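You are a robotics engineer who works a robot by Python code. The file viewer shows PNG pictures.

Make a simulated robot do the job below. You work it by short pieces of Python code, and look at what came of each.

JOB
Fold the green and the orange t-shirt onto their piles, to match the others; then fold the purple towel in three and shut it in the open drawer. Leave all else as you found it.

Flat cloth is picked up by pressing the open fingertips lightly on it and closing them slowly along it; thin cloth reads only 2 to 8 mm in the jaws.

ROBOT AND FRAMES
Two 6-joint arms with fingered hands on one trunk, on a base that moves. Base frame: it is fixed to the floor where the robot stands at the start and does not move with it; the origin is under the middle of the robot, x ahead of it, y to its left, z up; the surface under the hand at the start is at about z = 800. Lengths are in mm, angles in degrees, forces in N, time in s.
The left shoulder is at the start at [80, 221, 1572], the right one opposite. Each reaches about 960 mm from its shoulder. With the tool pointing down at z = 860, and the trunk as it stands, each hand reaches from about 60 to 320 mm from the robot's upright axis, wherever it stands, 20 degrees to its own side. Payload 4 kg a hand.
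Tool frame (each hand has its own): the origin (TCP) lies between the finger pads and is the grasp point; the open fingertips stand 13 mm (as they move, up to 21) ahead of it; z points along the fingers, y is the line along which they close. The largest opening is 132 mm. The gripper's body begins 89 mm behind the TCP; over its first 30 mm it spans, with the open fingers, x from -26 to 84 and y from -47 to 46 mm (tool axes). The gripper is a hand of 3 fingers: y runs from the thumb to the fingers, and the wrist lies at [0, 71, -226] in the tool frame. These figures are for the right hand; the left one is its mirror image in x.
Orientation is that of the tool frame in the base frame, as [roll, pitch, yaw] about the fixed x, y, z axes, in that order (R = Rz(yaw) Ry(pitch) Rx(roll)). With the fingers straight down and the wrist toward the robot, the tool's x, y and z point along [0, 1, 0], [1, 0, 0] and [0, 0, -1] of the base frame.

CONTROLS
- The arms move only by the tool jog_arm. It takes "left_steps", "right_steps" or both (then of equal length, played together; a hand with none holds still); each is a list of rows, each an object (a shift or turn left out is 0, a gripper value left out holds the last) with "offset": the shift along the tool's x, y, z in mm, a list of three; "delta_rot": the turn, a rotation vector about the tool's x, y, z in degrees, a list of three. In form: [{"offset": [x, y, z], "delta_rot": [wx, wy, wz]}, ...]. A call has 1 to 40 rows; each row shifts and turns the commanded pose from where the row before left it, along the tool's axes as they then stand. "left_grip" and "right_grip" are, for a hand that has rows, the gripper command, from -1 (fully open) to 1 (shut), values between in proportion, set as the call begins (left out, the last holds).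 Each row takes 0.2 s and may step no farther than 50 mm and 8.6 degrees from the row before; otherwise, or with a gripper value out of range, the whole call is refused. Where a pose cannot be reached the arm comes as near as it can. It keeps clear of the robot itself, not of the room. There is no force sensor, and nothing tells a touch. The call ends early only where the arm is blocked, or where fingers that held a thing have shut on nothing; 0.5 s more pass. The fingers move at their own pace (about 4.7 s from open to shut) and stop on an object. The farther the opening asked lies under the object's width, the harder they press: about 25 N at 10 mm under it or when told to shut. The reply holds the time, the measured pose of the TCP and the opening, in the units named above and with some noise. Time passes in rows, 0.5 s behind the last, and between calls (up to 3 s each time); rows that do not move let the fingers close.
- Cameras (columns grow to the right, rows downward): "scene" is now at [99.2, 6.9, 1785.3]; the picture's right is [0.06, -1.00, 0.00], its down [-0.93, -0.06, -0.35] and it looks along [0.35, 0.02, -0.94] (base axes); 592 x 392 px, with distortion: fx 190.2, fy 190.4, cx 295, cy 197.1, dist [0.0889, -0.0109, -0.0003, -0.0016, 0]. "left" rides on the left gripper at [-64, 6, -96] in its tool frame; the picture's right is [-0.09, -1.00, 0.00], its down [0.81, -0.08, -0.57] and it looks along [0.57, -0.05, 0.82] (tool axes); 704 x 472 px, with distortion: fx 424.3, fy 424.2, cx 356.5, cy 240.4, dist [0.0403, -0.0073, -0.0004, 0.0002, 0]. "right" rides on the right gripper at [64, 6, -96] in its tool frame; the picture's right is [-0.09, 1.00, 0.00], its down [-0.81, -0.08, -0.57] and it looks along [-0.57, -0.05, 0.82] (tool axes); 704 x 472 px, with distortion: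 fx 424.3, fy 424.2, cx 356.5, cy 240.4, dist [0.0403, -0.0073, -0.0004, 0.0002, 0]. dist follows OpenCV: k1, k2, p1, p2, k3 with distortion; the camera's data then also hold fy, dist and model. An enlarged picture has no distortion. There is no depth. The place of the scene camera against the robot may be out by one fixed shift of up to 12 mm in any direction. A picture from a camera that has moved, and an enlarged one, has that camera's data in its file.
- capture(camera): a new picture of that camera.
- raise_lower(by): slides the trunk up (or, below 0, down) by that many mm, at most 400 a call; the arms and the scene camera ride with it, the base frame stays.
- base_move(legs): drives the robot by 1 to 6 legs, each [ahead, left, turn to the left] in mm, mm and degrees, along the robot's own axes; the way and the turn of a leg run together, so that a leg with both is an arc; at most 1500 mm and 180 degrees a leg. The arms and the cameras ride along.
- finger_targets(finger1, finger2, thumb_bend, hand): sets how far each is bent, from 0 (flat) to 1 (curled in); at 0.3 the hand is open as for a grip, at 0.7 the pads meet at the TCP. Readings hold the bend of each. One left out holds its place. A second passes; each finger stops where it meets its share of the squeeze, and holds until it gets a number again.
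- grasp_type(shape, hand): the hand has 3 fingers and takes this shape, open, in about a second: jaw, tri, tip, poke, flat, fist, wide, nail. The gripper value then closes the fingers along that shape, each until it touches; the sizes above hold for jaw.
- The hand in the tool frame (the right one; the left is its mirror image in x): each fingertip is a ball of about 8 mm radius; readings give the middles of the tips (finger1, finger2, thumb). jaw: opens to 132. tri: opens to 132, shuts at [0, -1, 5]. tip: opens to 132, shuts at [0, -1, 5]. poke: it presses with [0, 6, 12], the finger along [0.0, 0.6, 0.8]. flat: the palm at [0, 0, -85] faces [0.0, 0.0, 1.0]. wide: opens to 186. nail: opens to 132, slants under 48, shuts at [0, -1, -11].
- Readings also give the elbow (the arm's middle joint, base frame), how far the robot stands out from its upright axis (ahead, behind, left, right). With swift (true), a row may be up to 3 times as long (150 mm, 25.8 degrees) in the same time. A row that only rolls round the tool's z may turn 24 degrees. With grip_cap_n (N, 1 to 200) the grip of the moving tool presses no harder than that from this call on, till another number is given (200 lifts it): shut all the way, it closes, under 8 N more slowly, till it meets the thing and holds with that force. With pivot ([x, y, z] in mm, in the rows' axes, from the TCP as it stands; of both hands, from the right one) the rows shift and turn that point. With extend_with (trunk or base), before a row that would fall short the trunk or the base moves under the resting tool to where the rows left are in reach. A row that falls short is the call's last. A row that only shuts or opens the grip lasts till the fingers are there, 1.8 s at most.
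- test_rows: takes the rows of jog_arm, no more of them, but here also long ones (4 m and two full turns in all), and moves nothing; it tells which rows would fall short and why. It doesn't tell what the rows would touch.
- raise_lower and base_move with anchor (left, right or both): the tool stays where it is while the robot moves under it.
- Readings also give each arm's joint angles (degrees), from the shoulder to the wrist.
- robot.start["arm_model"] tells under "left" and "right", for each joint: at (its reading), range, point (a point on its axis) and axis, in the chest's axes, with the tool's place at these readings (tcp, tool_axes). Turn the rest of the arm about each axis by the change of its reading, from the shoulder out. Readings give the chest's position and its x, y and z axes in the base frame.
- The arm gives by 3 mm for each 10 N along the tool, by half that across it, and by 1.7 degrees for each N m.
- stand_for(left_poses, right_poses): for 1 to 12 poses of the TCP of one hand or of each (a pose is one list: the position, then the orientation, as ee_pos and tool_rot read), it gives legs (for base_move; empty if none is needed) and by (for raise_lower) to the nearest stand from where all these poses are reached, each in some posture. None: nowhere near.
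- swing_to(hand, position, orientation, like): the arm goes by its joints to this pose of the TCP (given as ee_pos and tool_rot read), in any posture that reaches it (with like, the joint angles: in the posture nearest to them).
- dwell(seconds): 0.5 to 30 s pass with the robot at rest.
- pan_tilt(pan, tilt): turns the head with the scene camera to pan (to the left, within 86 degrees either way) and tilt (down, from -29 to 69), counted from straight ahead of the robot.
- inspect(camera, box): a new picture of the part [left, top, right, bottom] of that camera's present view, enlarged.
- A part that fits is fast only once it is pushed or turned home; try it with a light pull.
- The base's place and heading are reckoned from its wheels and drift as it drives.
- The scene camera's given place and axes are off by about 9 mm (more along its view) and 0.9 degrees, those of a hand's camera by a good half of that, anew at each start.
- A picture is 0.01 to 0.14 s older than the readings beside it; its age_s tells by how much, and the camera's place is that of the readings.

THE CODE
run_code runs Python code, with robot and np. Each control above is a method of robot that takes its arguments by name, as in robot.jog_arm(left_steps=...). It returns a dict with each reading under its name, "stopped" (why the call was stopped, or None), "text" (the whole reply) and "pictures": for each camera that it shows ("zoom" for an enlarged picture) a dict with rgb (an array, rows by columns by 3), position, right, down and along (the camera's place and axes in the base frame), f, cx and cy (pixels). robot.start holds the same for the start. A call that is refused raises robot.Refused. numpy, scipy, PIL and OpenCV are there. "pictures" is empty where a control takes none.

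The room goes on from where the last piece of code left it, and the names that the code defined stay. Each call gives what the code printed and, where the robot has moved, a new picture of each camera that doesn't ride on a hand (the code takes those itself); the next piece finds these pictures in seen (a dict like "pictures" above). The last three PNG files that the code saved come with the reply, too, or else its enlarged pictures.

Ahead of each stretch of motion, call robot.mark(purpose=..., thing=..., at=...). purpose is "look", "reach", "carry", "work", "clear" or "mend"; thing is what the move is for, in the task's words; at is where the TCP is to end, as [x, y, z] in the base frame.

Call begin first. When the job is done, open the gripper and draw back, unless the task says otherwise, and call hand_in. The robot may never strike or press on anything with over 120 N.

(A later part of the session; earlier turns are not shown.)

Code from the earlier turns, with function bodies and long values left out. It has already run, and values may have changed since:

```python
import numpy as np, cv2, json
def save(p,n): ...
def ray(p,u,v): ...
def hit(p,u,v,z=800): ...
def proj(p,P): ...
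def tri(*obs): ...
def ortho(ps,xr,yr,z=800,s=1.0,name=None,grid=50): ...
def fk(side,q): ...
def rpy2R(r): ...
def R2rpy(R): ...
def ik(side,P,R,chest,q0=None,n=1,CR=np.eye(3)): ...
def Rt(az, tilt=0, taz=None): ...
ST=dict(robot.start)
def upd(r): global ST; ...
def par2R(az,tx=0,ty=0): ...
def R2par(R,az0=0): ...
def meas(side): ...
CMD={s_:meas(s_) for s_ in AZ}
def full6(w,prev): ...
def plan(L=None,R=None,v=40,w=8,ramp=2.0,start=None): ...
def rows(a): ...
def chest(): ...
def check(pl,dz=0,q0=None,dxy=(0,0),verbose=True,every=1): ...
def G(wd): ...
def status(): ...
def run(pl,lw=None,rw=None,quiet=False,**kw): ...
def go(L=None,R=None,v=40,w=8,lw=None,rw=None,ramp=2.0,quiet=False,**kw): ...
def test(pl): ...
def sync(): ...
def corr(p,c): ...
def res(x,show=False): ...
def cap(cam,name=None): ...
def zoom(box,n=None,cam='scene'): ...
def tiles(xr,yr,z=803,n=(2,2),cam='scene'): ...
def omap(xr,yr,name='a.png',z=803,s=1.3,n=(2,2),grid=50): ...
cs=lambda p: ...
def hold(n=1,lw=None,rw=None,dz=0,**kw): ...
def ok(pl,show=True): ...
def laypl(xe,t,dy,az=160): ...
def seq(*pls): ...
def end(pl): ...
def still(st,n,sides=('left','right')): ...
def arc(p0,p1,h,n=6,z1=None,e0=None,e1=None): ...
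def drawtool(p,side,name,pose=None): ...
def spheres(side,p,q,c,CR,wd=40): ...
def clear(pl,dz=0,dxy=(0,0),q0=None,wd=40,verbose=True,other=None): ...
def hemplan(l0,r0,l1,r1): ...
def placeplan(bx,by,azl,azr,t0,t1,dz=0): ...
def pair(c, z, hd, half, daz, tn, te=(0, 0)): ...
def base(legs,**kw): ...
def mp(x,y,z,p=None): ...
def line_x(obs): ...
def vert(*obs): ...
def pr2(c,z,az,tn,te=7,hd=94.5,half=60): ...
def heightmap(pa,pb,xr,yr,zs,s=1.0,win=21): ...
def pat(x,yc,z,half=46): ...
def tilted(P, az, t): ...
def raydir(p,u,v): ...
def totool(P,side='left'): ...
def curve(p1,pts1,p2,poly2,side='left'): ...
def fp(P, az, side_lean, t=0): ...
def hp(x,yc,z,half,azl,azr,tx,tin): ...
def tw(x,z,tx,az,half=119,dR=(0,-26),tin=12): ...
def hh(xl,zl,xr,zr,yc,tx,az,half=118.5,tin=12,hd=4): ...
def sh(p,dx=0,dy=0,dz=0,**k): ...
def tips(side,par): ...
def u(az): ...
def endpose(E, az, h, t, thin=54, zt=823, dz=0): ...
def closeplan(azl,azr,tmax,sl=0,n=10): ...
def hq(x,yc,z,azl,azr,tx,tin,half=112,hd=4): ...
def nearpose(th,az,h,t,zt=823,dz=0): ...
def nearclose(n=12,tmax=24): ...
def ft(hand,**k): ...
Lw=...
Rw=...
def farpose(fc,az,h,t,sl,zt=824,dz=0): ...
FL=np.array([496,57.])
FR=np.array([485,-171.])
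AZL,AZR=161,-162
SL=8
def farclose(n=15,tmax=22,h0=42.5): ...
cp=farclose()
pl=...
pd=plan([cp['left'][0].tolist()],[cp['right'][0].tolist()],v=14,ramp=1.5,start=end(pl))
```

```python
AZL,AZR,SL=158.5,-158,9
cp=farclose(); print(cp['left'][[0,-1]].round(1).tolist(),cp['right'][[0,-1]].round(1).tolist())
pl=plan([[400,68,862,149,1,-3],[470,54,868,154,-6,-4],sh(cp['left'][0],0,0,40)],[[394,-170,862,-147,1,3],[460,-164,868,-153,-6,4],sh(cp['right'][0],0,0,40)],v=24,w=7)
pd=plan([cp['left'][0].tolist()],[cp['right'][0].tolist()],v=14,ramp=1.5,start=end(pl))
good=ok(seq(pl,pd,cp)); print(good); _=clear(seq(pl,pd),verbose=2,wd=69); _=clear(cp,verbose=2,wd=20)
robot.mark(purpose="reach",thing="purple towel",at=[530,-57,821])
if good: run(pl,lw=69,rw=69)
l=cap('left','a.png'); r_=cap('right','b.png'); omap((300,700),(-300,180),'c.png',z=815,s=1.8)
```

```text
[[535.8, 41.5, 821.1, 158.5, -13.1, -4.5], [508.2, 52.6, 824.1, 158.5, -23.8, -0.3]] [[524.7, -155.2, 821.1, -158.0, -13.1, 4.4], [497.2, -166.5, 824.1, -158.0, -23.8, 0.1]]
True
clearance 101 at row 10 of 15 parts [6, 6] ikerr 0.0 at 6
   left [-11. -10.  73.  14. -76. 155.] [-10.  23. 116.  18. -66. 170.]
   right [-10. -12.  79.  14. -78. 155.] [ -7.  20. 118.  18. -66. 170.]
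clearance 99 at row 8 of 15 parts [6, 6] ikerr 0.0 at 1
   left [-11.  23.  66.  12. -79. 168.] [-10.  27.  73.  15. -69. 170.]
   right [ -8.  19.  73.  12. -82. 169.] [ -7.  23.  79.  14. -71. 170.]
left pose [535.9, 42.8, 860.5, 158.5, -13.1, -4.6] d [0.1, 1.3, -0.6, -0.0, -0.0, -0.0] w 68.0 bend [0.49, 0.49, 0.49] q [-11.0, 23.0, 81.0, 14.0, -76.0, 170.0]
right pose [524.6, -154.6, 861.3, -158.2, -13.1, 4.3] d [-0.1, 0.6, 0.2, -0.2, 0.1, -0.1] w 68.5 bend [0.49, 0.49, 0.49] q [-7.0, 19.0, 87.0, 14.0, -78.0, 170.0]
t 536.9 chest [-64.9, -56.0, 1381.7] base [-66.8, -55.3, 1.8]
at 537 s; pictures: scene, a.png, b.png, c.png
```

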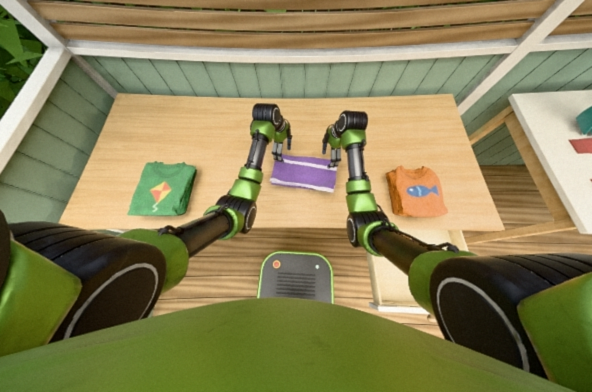

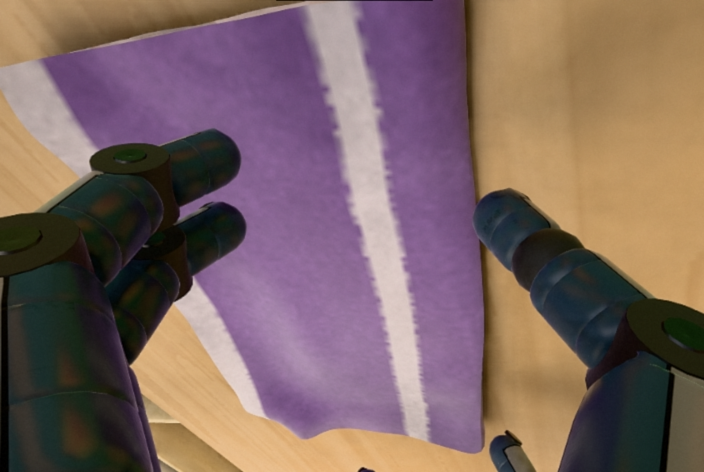

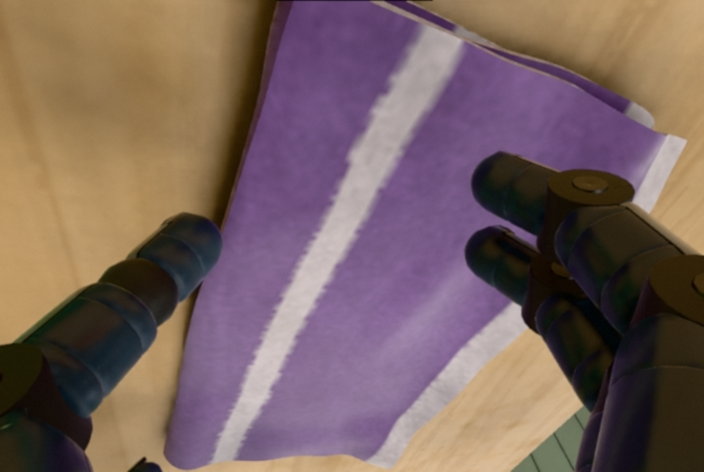

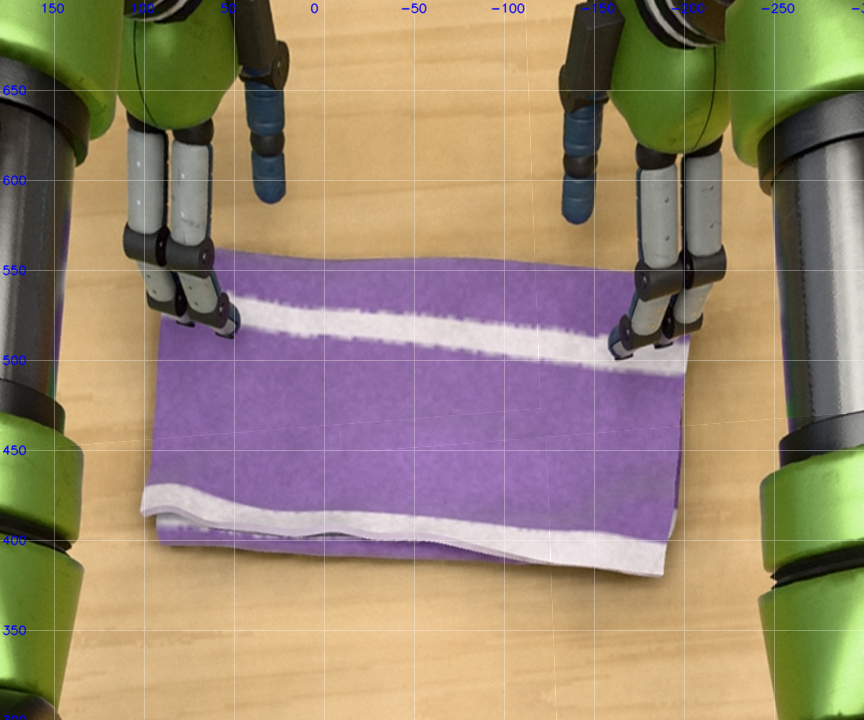

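```python
zr=zoom([360,0,690,170],'a.png','right'); zr2=zoom([400,0,540,80],'b.png','right')
print(hit(r_,457,33,812),hit(r_,655,125,812),hit(r_,630,110,816),hit(r_,240,170,814),hit(l,472,150,814))
```

```text
[ 491.26903882 -201.35358821  812.        ] [ 392.83490866 -189.48754593  812.        ] [ 413.96867204 -193.58803273  816.        ] [ 549.35853734 -141.87095463  814.        ] [564.66682248  30.93319089 814.        ]
at 537 s; pictures: a.png, b.png
```

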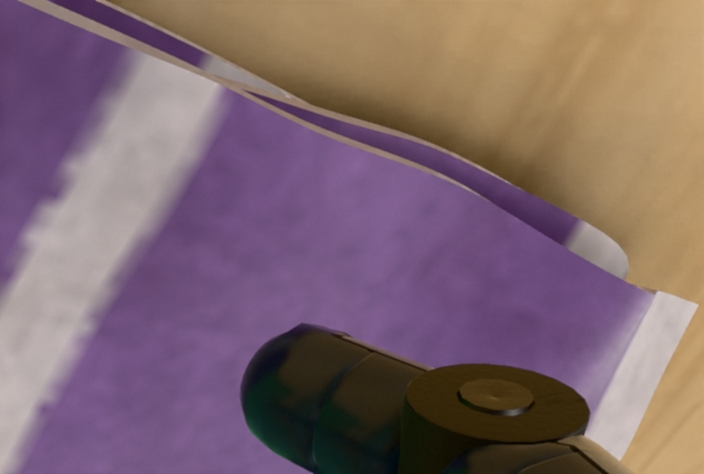

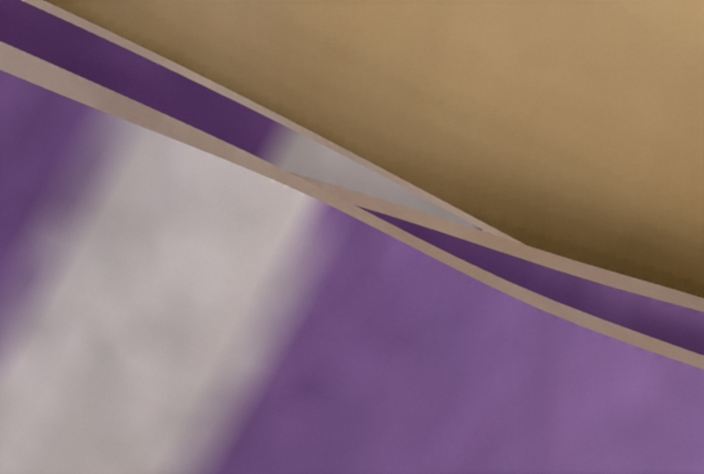

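```python
FL=np.array([498,57.]); FR=np.array([485,-171.])
cp=farclose()
pd=plan([cp['left'][0].tolist()],[cp['right'][0].tolist()],v=14,ramp=1.5)
print(ok(seq(pd,cp)))
run(pd)
run(cp,lw=0,rw=0)
l=cap('left','a.png'); r_=cap('right','b.png'); omap((300,700),(-300,180),'c.png',z=815,s=1.8)
print(ST['left_fingertips'],ST['right_fingertips'])
```

```text
True
left pose [538.7, 42.2, 822.3, 158.4, -12.8, -4.6] d [0.9, 0.7, 1.2, -0.1, 0.2, -0.1] w 67.2 bend [0.49, 0.49, 0.5] q [-11.0, 23.0, 74.0, 14.0, -70.0, 169.0]
right pose [525.2, -154.4, 822.5, -158.1, -12.8, 4.4] d [0.5, 0.8, 1.4, -0.1, 0.3, -0.0] w 68.2 bend [0.49, 0.49, 0.49] q [-7.0, 18.0, 81.0, 14.0, -72.0, 169.0]
t 538.4 chest [-65.9, -56.0, 1381.8] base [-66.8, -55.3, 1.8]
left pose [511.2, 52.3, 825.2, 158.2, -23.8, -0.4] d [1.0, -0.3, 1.1, -0.3, -0.0, -0.1] w 8.0 bend [0.7, 0.72, 0.64] q [-11.0, 26.0, 70.0, 12.0, -80.0, 170.0]
right pose [497.5, -165.5, 825.1, -158.2, -23.7, 0.0] d [0.3, 1.0, 1.0, -0.2, 0.0, -0.1] w 1.5 bend [0.72, 0.71, 0.66] q [-8.0, 21.0, 77.0, 12.0, -82.0, 171.0]
t 542.0 chest [-65.7, -56.1, 1381.7] base [-66.8, -55.3, 1.8]
[[-12.3, 6.4, 5.2], [12.4, 4.2, 5.3], [-0.1, -16.5, 3.5]] [[12.0, 4.8, 5.5], [-11.3, 4.1, 5.8], [-0.4, -14.7, 4.3]]
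at 542 s; pictures: scene, a.png, b.png, c.png
```

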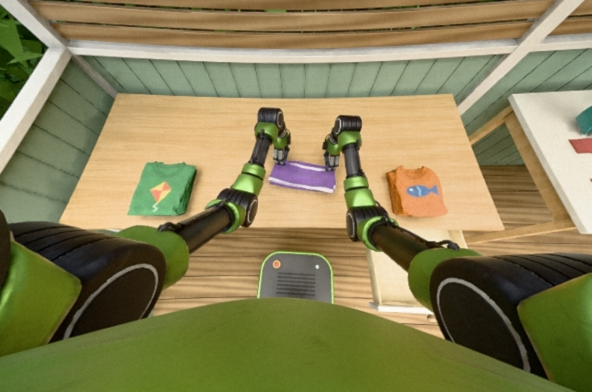

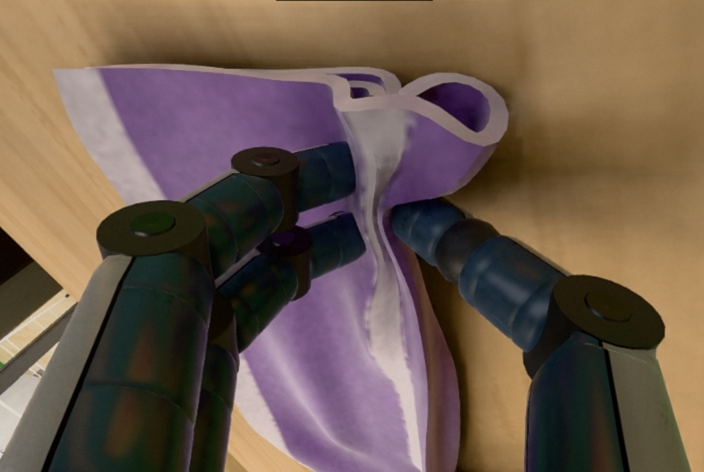

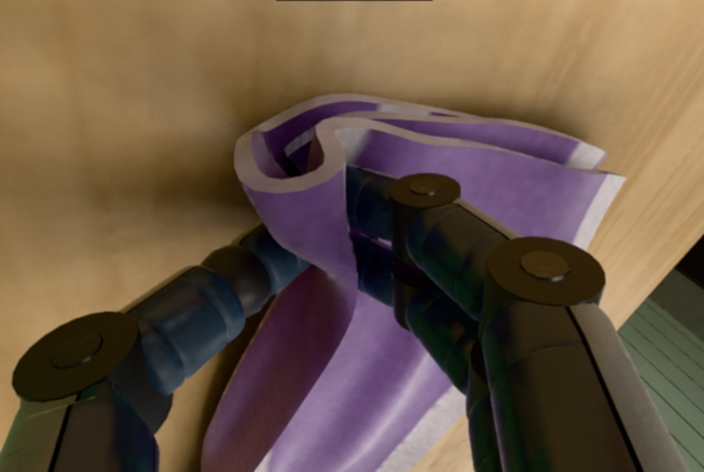

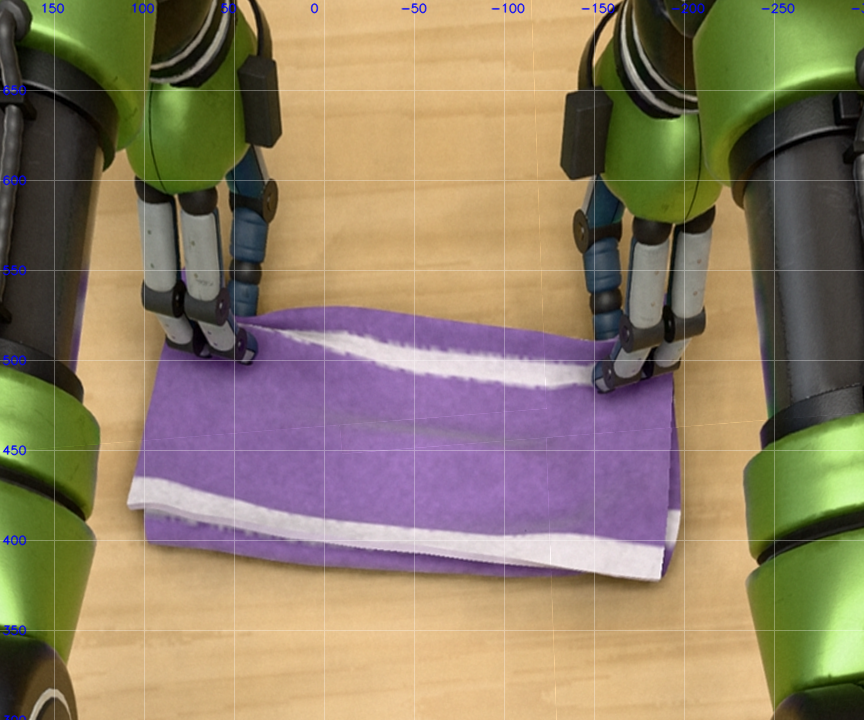

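```python
robot.mark(purpose="carry",thing="purple towel",at=[470,-57,1000])
Lw=[[505,53,852,158,-20,-2],[482,53,920,154,-10,-6],[470,53,1000,150,-2,-9]]
Rw=[[493,-167,852,-157,-20,2],[474,-167,920,-152,-10,6],[466,-167,1000,-147,-2,9]]
pl=plan(Lw,Rw,v=16); print(len(pl['left']),ok(pl)); _=clear(pl,verbose=2,wd=0)
if ok(pl): run(pl)
l=cap('left','a.png'); r_=cap('right','b.png'); zs=zoom([255,115,355,200],'c.png')
print(ST['left_fingertips'],ST['right_fingertips'])
```

```text
15 True
clearance 105 at row 0 of 14 parts [6, 6] ikerr 0.0 at 0
   left [-11.  14.  69.  12. -92. 168.] [ -7.  26. 116.  23. -79. 170.]
   right [ -8.  11.  76.  12. -93. 165.] [ -4.  22. 119.  25. -82. 170.]
left pose [470.8, 53.7, 999.2, 150.1, -2.1, -9.2] d [0.8, 0.7, -0.8, 0.1, -0.1, -0.2] w 7.8 bend [0.71, 0.72, 0.64] q [-8.0, 14.0, 116.0, 22.0, -92.0, 168.0]
right pose [466.8, -166.5, 999.8, -146.9, -1.9, 8.7] d [0.8, 0.5, -0.2, 0.1, 0.1, -0.3] w 1.5 bend [0.72, 0.72, 0.66] q [-3.0, 12.0, 120.0, 25.0, -93.0, 165.0]
t 545.3 chest [-65.3, -56.1, 1381.7] base [-66.7, -55.3, 1.8]
[[-11.6, 5.0, 3.7], [11.8, 2.1, 3.7], [-0.1, -16.5, 3.5]] [[11.3, 2.8, 4.0], [-12.0, 2.7, 5.5], [-0.4, -14.7, 4.3]]
at 546 s; pictures: scene, a.png, b.png, c.png
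```

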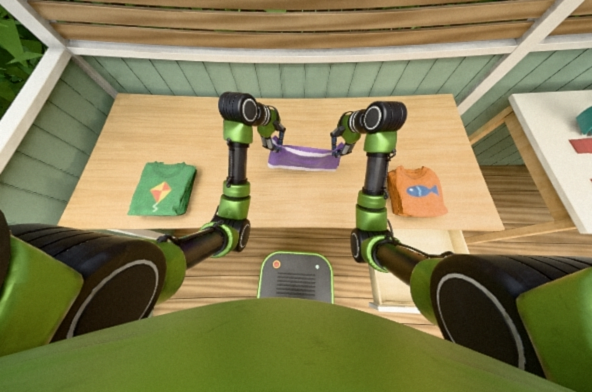

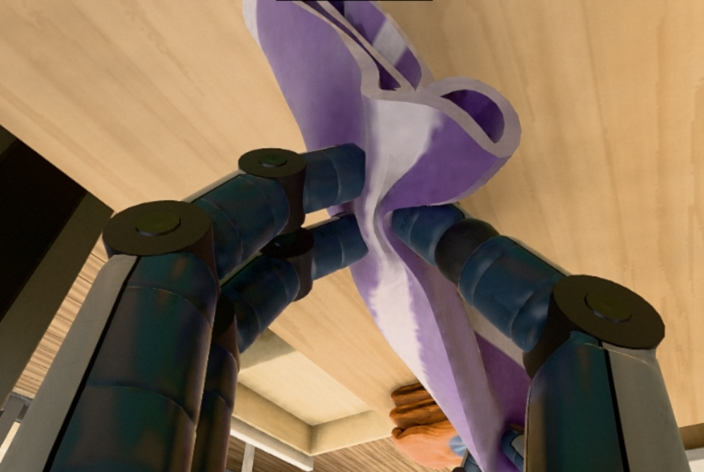

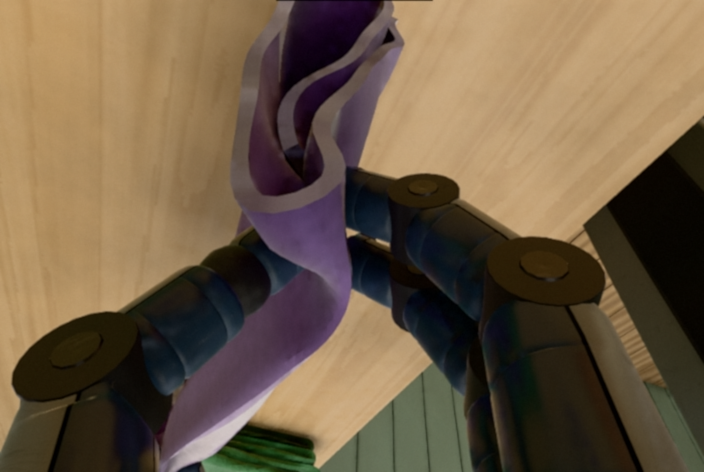

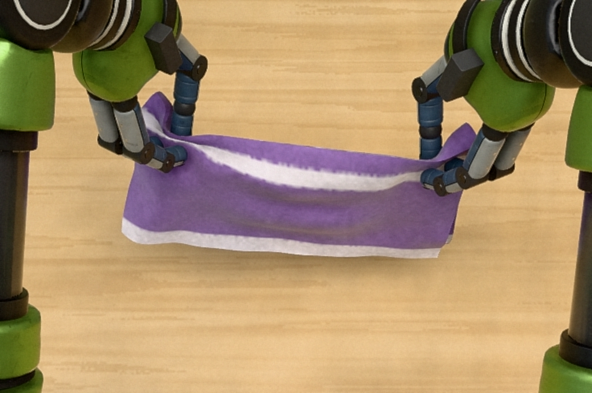

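```python
robot.mark(purpose="carry",thing="purple towel",at=[125,-572,1035])
pl=plan([[462,53,1036,149,0,-9]],[[474,-167,1036,-144,0,9]],v=16); print(ok(pl))
run(pl,quiet=True)
base([[-359,-504,0]])
l=cap('left','a.png'); zs=zoom([240,110,370,230],'b.png'); omap((-150,400),(-880,-280),'c.png',z=745,s=1.4)
```

```text
True
left pose [125.6, -463.5, 1034.6, 149.6, -0.1, -9.0] d [0.0, 0.0, 0.0, 0.0, 0.0, 0.0] w 7.8 bend [0.71, 0.72, 0.64] q [-8.0, 15.0, 122.0, 23.0, -96.0, 169.0]
right pose [138.9, -683.9, 1035.5, -143.6, -0.2, 8.8] d [0.0, 0.0, 0.0, 0.0, 0.0, 0.0] w 1.5 bend [0.72, 0.72, 0.66] q [-3.0, 15.0, 121.0, 27.0, -97.0, 164.0]
t 551.1 chest [-401.6, -578.1, 1381.7] base [-406.6, -579.1, 2.3]
at 552 s; pictures: scene, a.png, b.png, c.png
```

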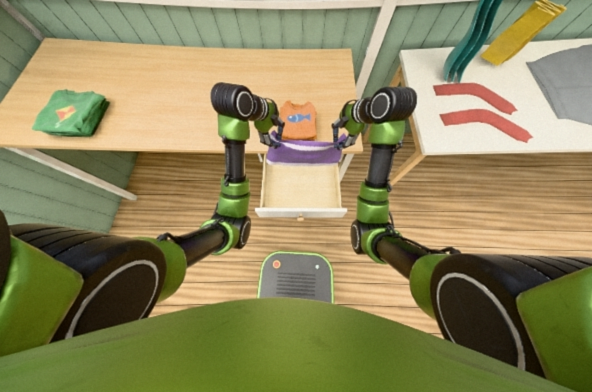

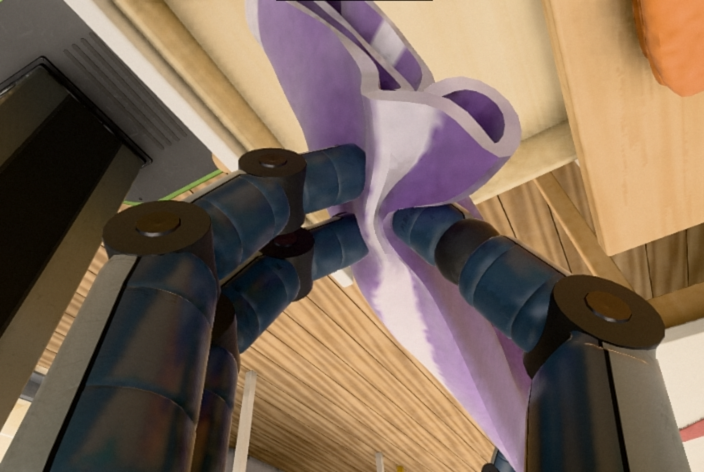

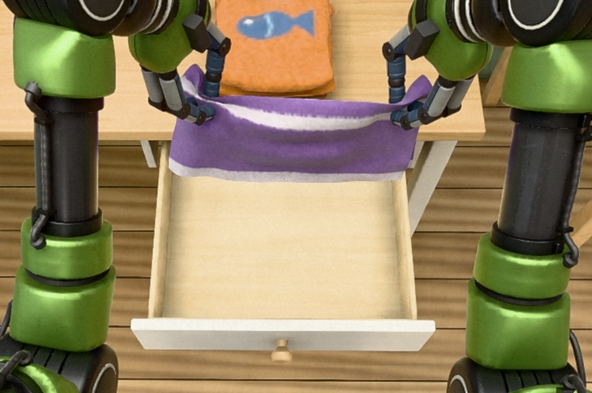

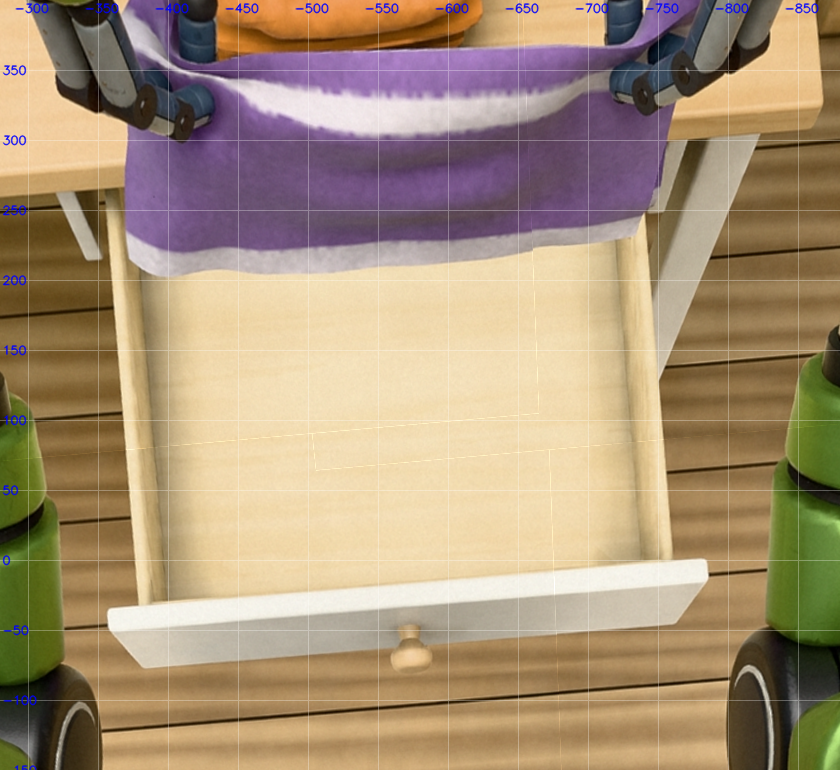

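```python
def hd_(x,z,tx,azl=152,azr=-144,tin=9,half=110.3,hd=4.6):
    yc=-567+(x-0)*np.tan(np.radians(hd))-1; e=u(90+hd)
    return [x+half*e[0],yc+half*e[1],z,azl,tx,-tin],[x-half*e[0],yc-half*e[1],z,azr,tx,tin]
W=[hd_(70,930,2,149,-142),hd_(30,858,3,149,-141),hd_(30,832,2,149,-141),hd_(68,792,-3,151,-143),hd_(112,748,-8,154,-146),hd_(146,718,-12,156,-148)]
pl=plan([w[0] for w in W],[w[1] for w in W],v=24)
print(len(pl['left']),ok(pl)); _=clear(pl,verbose=2,wd=0); print(np.round(W[-1],1))
```

```text
20 True
clearance 149 at row 19 of 19 parts [6, 6] ikerr 0.0 at 6
   left [ -8. -14.  70.  23. -96. 153.] [ -5.  16. 124.  26. -57. 169.]
   right [ -6. -13.  67.  26. -97. 148.] [ -3.  16. 123.  29. -57. 165.]
[[ 137.2 -446.3  718.   156.   -12.    -9. ]
 [ 154.8 -666.2  718.  -148.   -12.     9. ]]
at 552 s; pictures: scene
```

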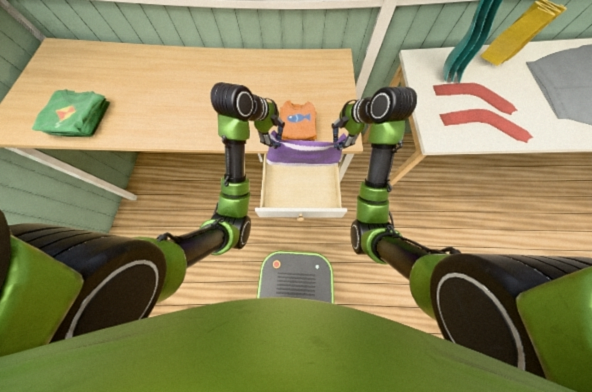

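```python
robot.mark(purpose="carry",thing="purple towel",at=[146,-556,718])
pl=plan([w[0] for w in W[:2]],[w[1] for w in W[:2]],v=24)
run(pl)
l=cap('left','a.png'); r_=cap('right','b.png'); zs=zoom([245,145,360,230],'c.png')
```

```text
left pose [20.8, -456.7, 858.5, 149.1, 3.3, -9.1] d [-0.4, -1.1, 0.5, 0.1, 0.3, -0.1] w 8.0 bend [0.72, 0.72, 0.64] q [-8.0, -14.0, 121.0, 25.0, -66.0, 156.0]
right pose [38.3, -677.0, 858.3, -141.1, 2.9, 9.1] d [-0.5, -1.5, 0.3, -0.1, -0.1, 0.1] w 1.5 bend [0.72, 0.72, 0.66] q [-6.0, -13.0, 120.0, 28.0, -68.0, 150.0]
t 555.0 chest [-404.2, -579.7, 1381.7] base [-406.6, -579.2, 2.3]
at 555 s; pictures: scene, a.png, b.png, c.png
```

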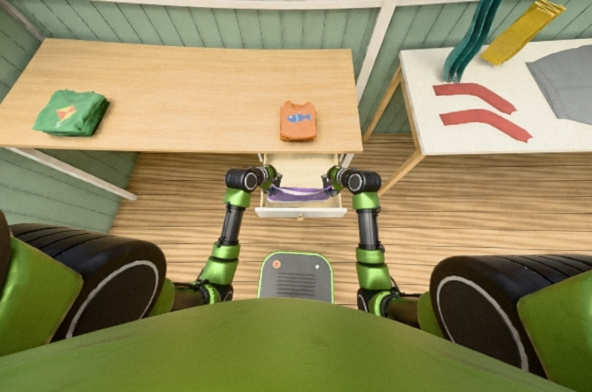

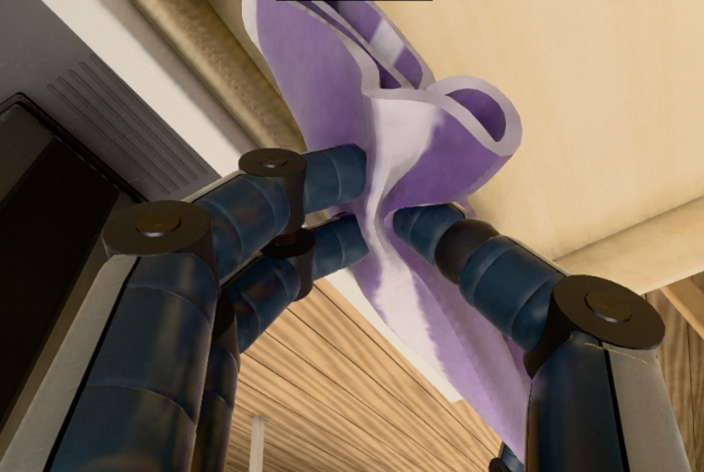

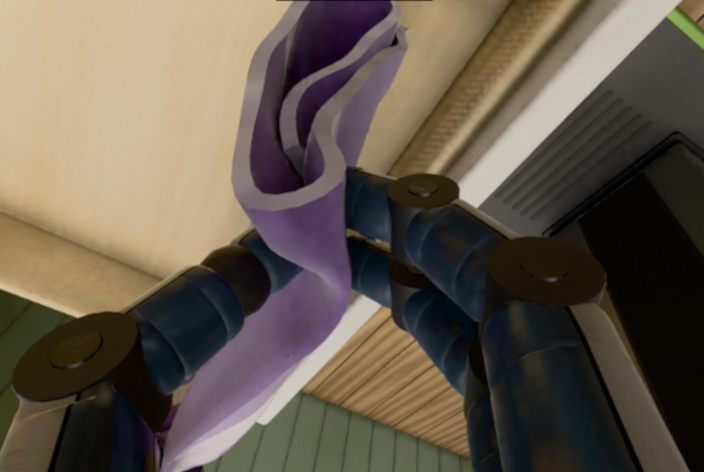

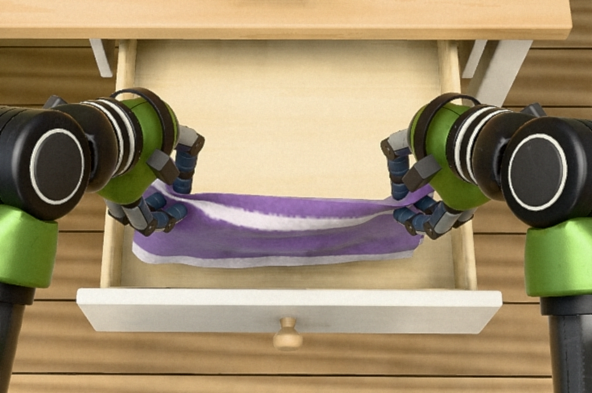

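```python
Wl=[sh(w[0],0,-6 if i else -4) for i,w in enumerate(W[2:])]; Wr=[sh(w[1],0,-6 if i else -4) for i,w in enumerate(W[2:])]
pl=plan(Wl,Wr,v=17); print(ok(pl))
run(pl)
l=cap('left','a.png'); r_=cap('right','b.png'); omap((-100,320),(-830,-310),'c.png',z=700,s=1.7)
```

```text
True
left pose [137.8, -452.9, 718.8, 155.8, -11.7, -9.1] d [0.6, -0.6, 0.8, -0.2, 0.3, -0.1] w 8.0 bend [0.71, 0.72, 0.64] q [-6.0, 12.0, 71.0, 25.0, -57.0, 156.0]
right pose [154.6, -672.8, 719.0, -147.7, -11.7, 8.9] d [-0.2, -0.6, 1.0, 0.3, 0.3, -0.1] w 1.5 bend [0.72, 0.71, 0.66] q [-4.0, 14.0, 69.0, 30.0, -58.0, 148.0]
t 559.0 chest [-402.6, -579.7, 1381.7] base [-406.6, -579.2, 2.3]
at 559 s; pictures: scene, a.png, b.png, c.png
```

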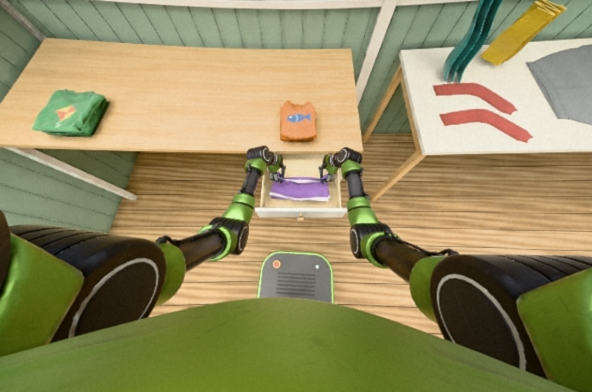

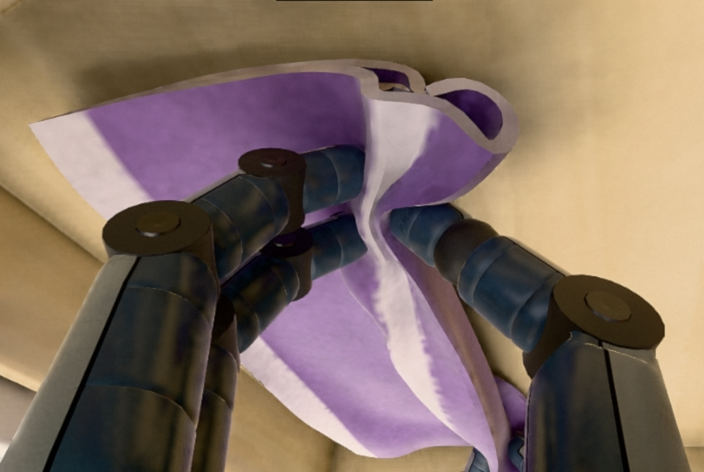

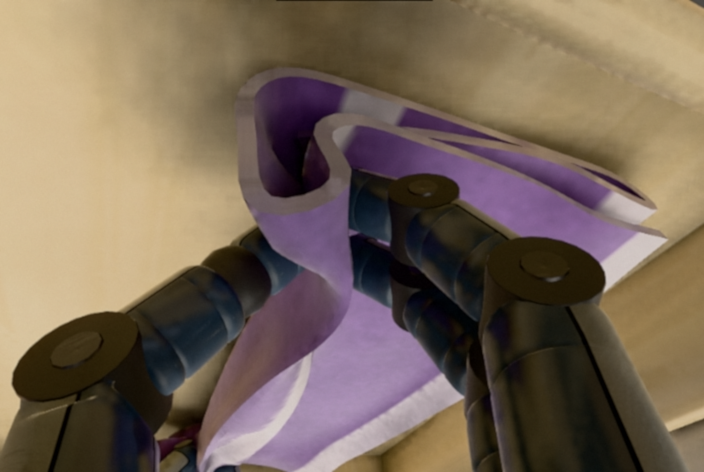

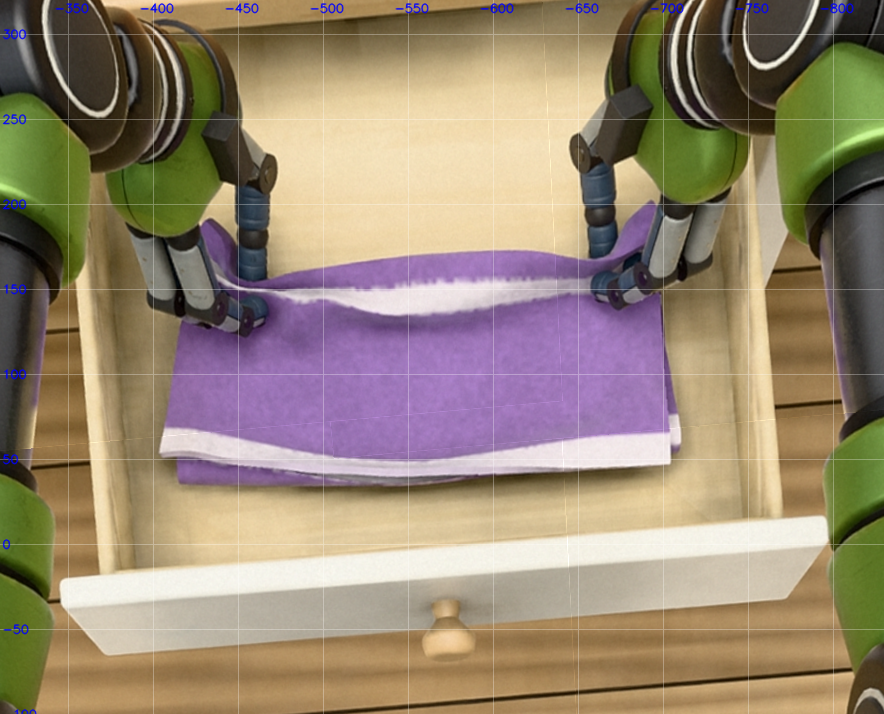

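```python
robot.mark(purpose="mend",thing="purple towel",at=[150,-562,742])
L0=CMD['left'].copy(); R0=CMD['right'].copy()
pl=plan([sh(L0,4,-1,0,tx=-8)],[sh(R0,4,1,0,tx=-8)],v=1.2,w=1.2,ramp=0); print(len(pl['left']))
run(pl,lw=17,rw=17)
l=cap('left','a.png'); r_=cap('right','b.png'); zs=zoom([262,160,340,212],'c.png')
print(ST['left_fingertips'],ST['right_fingertips'])
```

```text
5
left pose [141.8, -453.5, 718.7, 156.0, -8.0, -8.8] d [0.6, -0.2, 0.7, 0.0, -0.0, 0.2] w 17.0 bend [0.65, 0.65, 0.65] q [-7.0, 11.0, 73.0, 25.0, -54.0, 155.0]
right pose [158.7, -672.1, 718.8, -147.8, -8.0, 8.9] d [-0.1, -0.9, 0.8, 0.2, 0.0, -0.1] w 17.5 bend [0.64, 0.65, 0.65] q [-4.0, 12.0, 71.0, 30.0, -55.0, 147.0]
t 560.3 chest [-402.4, -579.7, 1381.7] base [-406.5, -579.2, 2.3]
[[-11.3, 17.5, 5.5], [12.3, 17.4, 4.6], [0.1, -18.0, 3.8]] [[12.2, 16.8, 5.2], [-11.9, 17.1, 4.4], [0.3, -18.0, 4.5]]
at 560 s; pictures: scene, a.png, b.png, c.png
```

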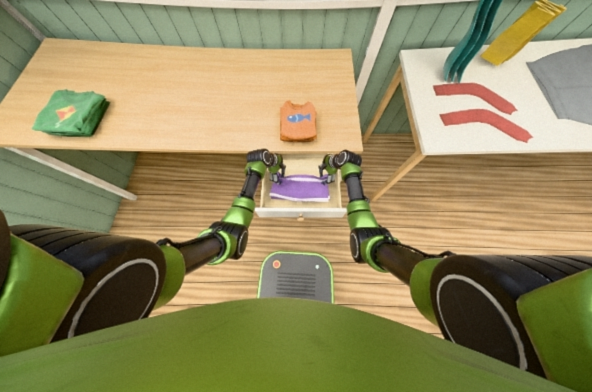

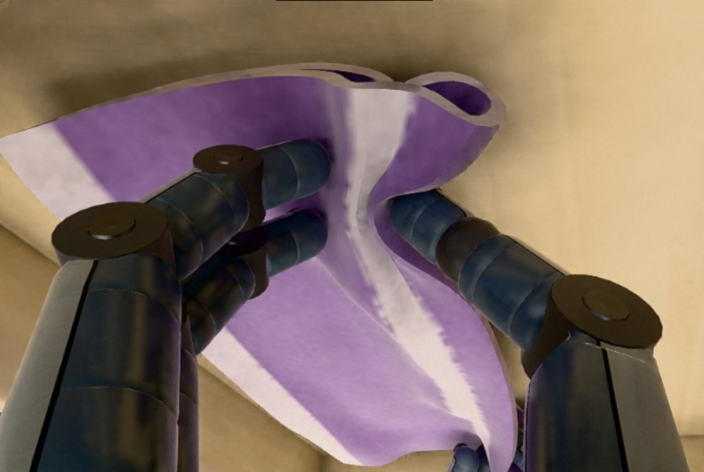

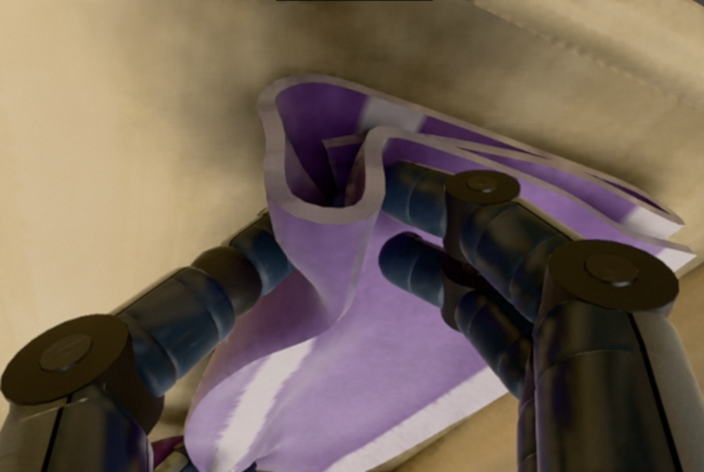

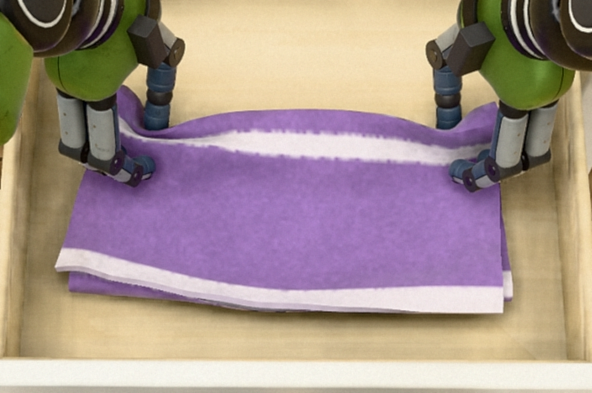

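```python
zs=zoom([266,168,296,198],'b.png'); zs2=zoom([308,168,338,198],'c.png'); zl=zoom([300,50,540,330],'a.png','left')
```

```text
at 560 s; pictures: b.png, c.png, a.png
```

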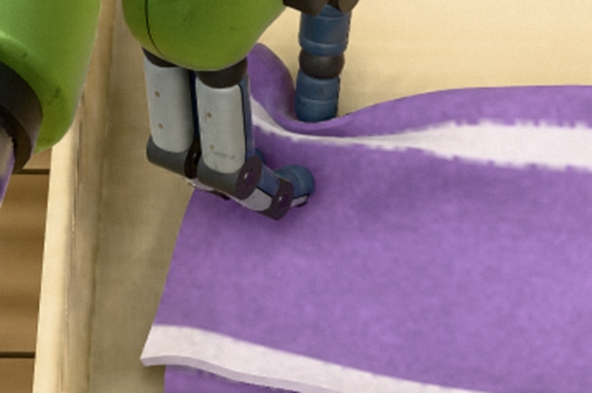

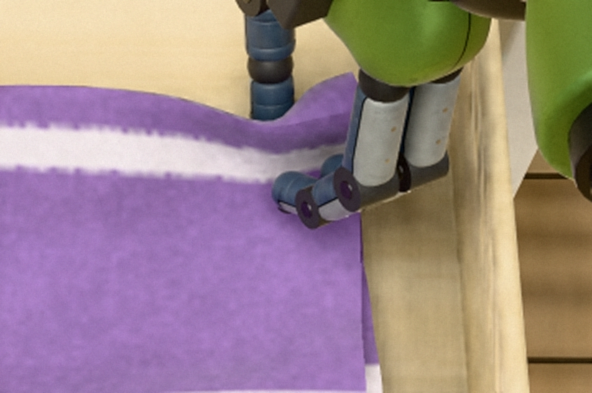

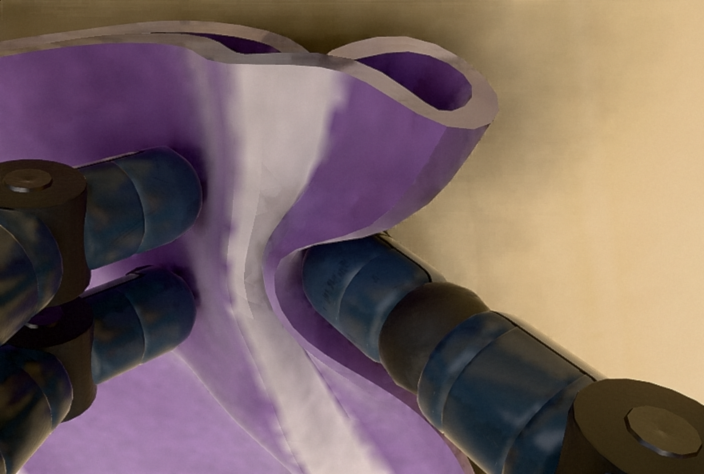

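```python
curve(zl,[(268,270),(275,305),(310,350),(380,390)],zs,[(270,118),(300,133),(330,133),(370,118),(420,103),(480,92)])
print('left loop end',tri((zl,490,122),(zs,262,43)))
print('right end',tri((r_,275,207),(zs2,352,73)))
curve(r_,[(355,260),(345,305),(310,335),(260,355)],zs2,[(355,95),(320,118),(270,128),(230,118),(180,102),(100,92)],'right')
print([hit(r_,326,140,z).round() for z in (700,710,720)])
```

```text
(268, 270) (array([ 145.5, -450.6,  719.7]), [0.0, 0.0]) [-3.9 -2.1 -1.9]
(275, 305) (array([ 143.7, -459.9,  718.1]), [0.0, 0.0]) [ 4.9 -4.4  1.3]
(310, 350) (array([ 146.3, -472.3,  718.3]), [0.1, 0.1]) [ 15.  -11.9   2.6]
(380, 390) (array([ 155.8, -489.1,  716.4]), [0.1, 0.1]) [ 26.  -27.5   5.7]
left loop end (array([ 182.5, -436.4,  715.9]), [0.7, 0.7])
right end (array([ 182.2, -689.9,  734.1]), [0.2, 0.2])
(355, 260) (array([ 166.4, -690.7,  743.8]), [0.9, 0.9]) [ 14.3   4.3 -28.4]
(345, 305) (array([ 156.8, -669.1,  737.4]), [0.0, 0.0]) [ -7.3   0.6 -17.5]
(310, 335) (array([ 157.3, -648. ,  734.2]), [0.0, 0.0]) [-23.9 -11.2 -11.1]
(260, 355) (array([ 164.9, -625.7,  730.6]), [0.0, 0.0]) [-37.7 -29.7  -5.2]
[array([ 170., -688.,  700.]), array([ 173., -694.,  710.]), array([ 176., -700.,  720.])]
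at 560 s; pictures: none, as the robot has not moved
```

```python
def fpose(fc,az,h,t,sl):
    p=np.array(fp((0,0,0),az,sl,t),float); R_=par2R(*p[3:]); p[:3]=np.array(fc)-R_@np.array([0,h,5.]); return p
p=meas('right'); R_=par2R(*p[3:]); print([(p[:3]+R_@np.array(t)).round(1) for t in ST['right_fingertips']])
p=meas('left'); R_=par2R(*p[3:]); print([(p[:3]+R_@np.array(t)).round(1) for t in ST['left_fingertips']])
fc=(143,-677,713.5)
A=fpose(fc,-156,20,24,-6); print(A.round(1), (A[:3]+par2R(*A[3:])@np.array([0,-20,4])).round(1))
pl=plan(None,[A.tolist()],v=6,w=6,ramp=1)
cl={'right':np.array([fpose((143+0.6*k,-677,713.5+0.5*k),-156,max(20-2.8*k,10),24,-6) for k in range(7)]),'left':np.tile(CMD['left'],(7,1))}
print(len(pl['right']),ok(pl)); _=clear(pl,verbose=2,wd=24)
run(pl,rw=24)
r_=cap('right','a.png'); zs2=zoom([308,168,338,198],'b.png')
```

```text
[array([ 150.1, -690.4,  711.8]), array([ 137.5, -670.7,  717.5]), array([ 173.4, -662. ,  713.7])]
[array([ 129.6, -437. ,  712.2]), array([ 120.5, -458.1,  717.7]), array([ 157.6, -461.6,  713.8])]
[ 158.2 -671.3  726.2 -156.    19.5   15.2] [ 176.4 -663.2  730.6]
7 True
clearance 147 at row 0 of 6 parts [6, 6] ikerr 0.0 at 2
   left [ -6.  11.  72.  26. -54. 154.] [ -6.  11.  72.  26. -54. 154.]
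   right [ -5.  -3.  70.  30. -54. 130.] [ -5.  12.  82.  50. -24. 148.]
left pose [141.9, -453.5, 718.7, 156.0, -8.0, -8.8] d [0.7, -0.2, 0.7, 0.0, -0.0, 0.2] w 17.0 bend [0.65, 0.65, 0.65] q [-7.0, 11.0, 73.0, 25.0, -54.0, 155.0]
right pose [157.9, -672.9, 726.7, -155.9, 19.5, 15.2] d [-0.3, -1.6, 0.5, 0.1, 0.0, 0.0] w 23.8 bend [0.63, 0.63, 0.63] q [-5.0, -4.0, 83.0, 51.0, -25.0, 129.0]
t 562.3 chest [-402.9, -579.7, 1381.7] base [-406.5, -579.2, 2.3]
at 562 s; pictures: scene, a.png, b.png
```

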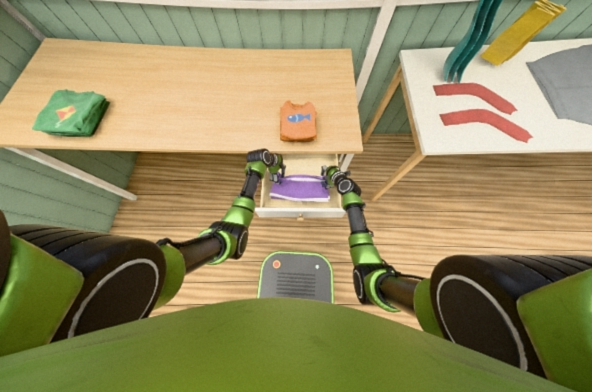

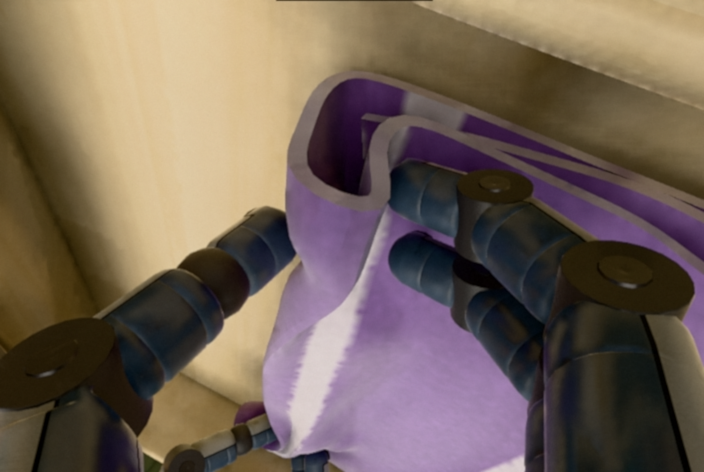

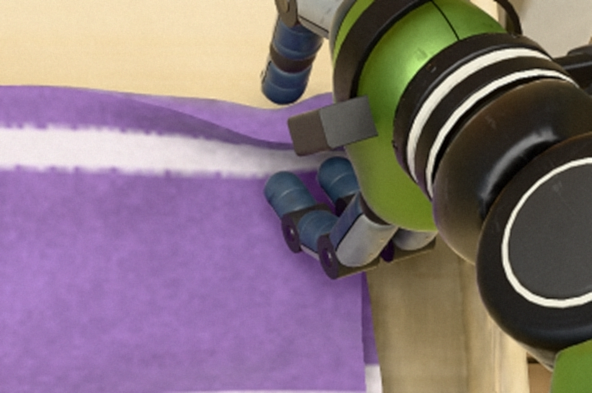

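```python
cl={'right':np.array([CMD['right']+np.array([-1.0,-0.4,-0.4,0,0,0])*min(k,4) for k in range(8)]),'left':np.tile(CMD['left'],(8,1))}
run(cl,lw=0,rw=0)
l=cap('left','a.png'); r_=cap('right','b.png')
print(ST['left_fingertips'],ST['right_fingertips'])
```

```text
left pose [141.7, -453.6, 718.9, 156.0, -8.0, -8.8] d [0.5, -0.3, 0.9, 0.0, -0.0, 0.2] w 0.0 bend [0.7, 0.7, 0.69] q [-7.0, 11.0, 73.0, 25.0, -54.0, 155.0]
right pose [153.9, -674.4, 725.2, -155.9, 19.5, 15.2] d [-0.3, -1.5, 0.6, 0.1, 0.0, 0.0] w 0.0 bend [0.7, 0.7, 0.7] q [-4.0, -4.0, 83.0, 51.0, -25.0, 128.0]
t 564.2 chest [-403.1, -579.7, 1381.7] base [-406.6, -579.2, 2.3]
[[-12.2, 7.7, 6.7], [11.6, 7.8, 6.2], [-0.2, -13.0, 5.3]] [[11.8, 7.4, 5.2], [-12.7, 8.6, 5.0], [-0.3, -11.9, 5.3]]
at 564 s; pictures: scene, a.png, b.png
```

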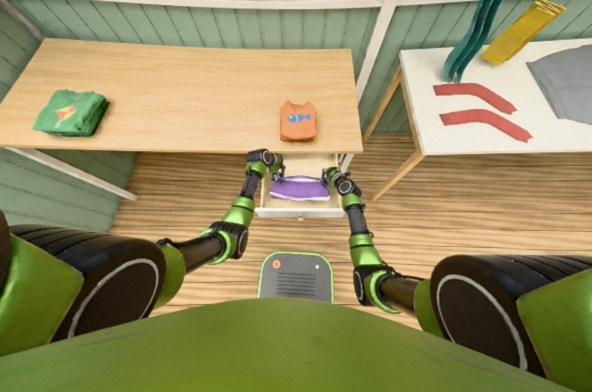

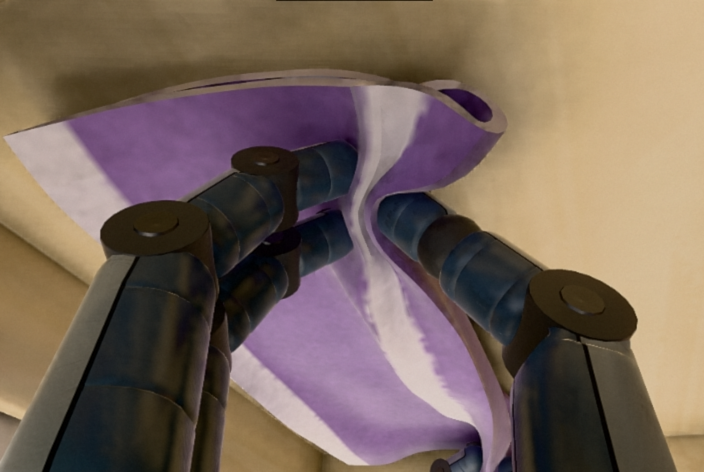

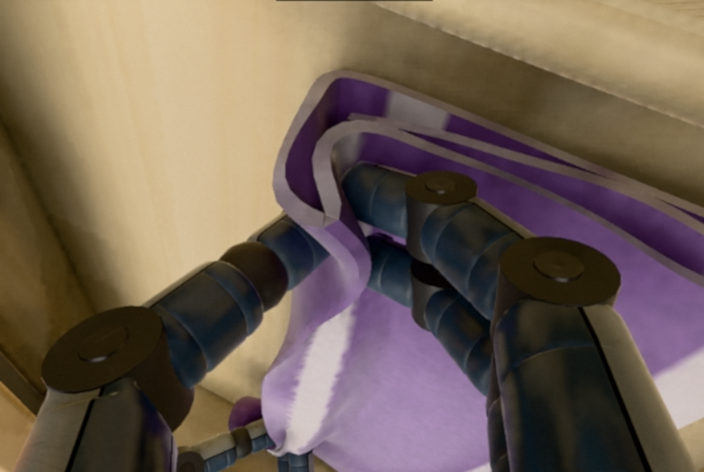

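```python
robot.mark(purpose="mend",thing="purple towel",at=[90,-566,1020])
Lw=[[138,-454,750,155,-5,-9],[118,-455,820,152,0,-9],[90,-457,910,150,3,-9],[78,-458,1020,148,4,-9]]
Rw=[[151,-675,756,-154,16,14],[135,-676,826,-148,10,11],[108,-678,916,-143,5,9],[96,-679,1026,-141,4,9]]
pl=plan(Lw,Rw,v=16); print(len(pl['left']),ok(pl)); _=clear(pl,verbose=2,wd=0)
if ok(pl): run(pl)
l=cap('left','a.png'); r_=cap('right','b.png'); zs=zoom([245,125,360,225],'c.png')
print(ST['left_fingertips'],ST['right_fingertips'])
```

```text
23 True
clearance 153 at row 12 of 22 parts [6, 6] ikerr 0.0 at 22
   left [ -7.  -1.  72.  23. -92. 154.] [ -6.  11. 130.  26. -53. 165.]
   right [ -5.  -4.  82.  26. -94. 129.] [ -5.   7. 129.  51. -24. 162.]
left pose [78.1, -458.7, 1020.1, 148.2, 4.0, -8.7] d [0.1, -0.7, 0.1, 0.2, -0.0, 0.3] w 0.0 bend [0.7, 0.7, 0.69] q [-8.0, 5.0, 131.0, 23.0, -92.0, 166.0]
right pose [95.4, -680.5, 1026.4, -141.0, 3.8, 9.1] d [-0.6, -1.5, 0.4, 0.0, -0.2, 0.1] w 0.0 bend [0.7, 0.7, 0.7] q [-4.0, 7.0, 130.0, 27.0, -94.0, 162.0]
t 569.1 chest [-402.9, -579.7, 1381.7] base [-406.6, -579.2, 2.3]
[[-12.2, 7.7, 6.7], [12.0, 6.8, 5.1], [-0.2, -13.0, 5.3]] [[11.8, 7.4, 5.2], [-11.8, 9.1, 6.3], [0.2, -10.0, 5.1]]
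at 569 s; pictures: scene, a.png, b.png, c.png
```

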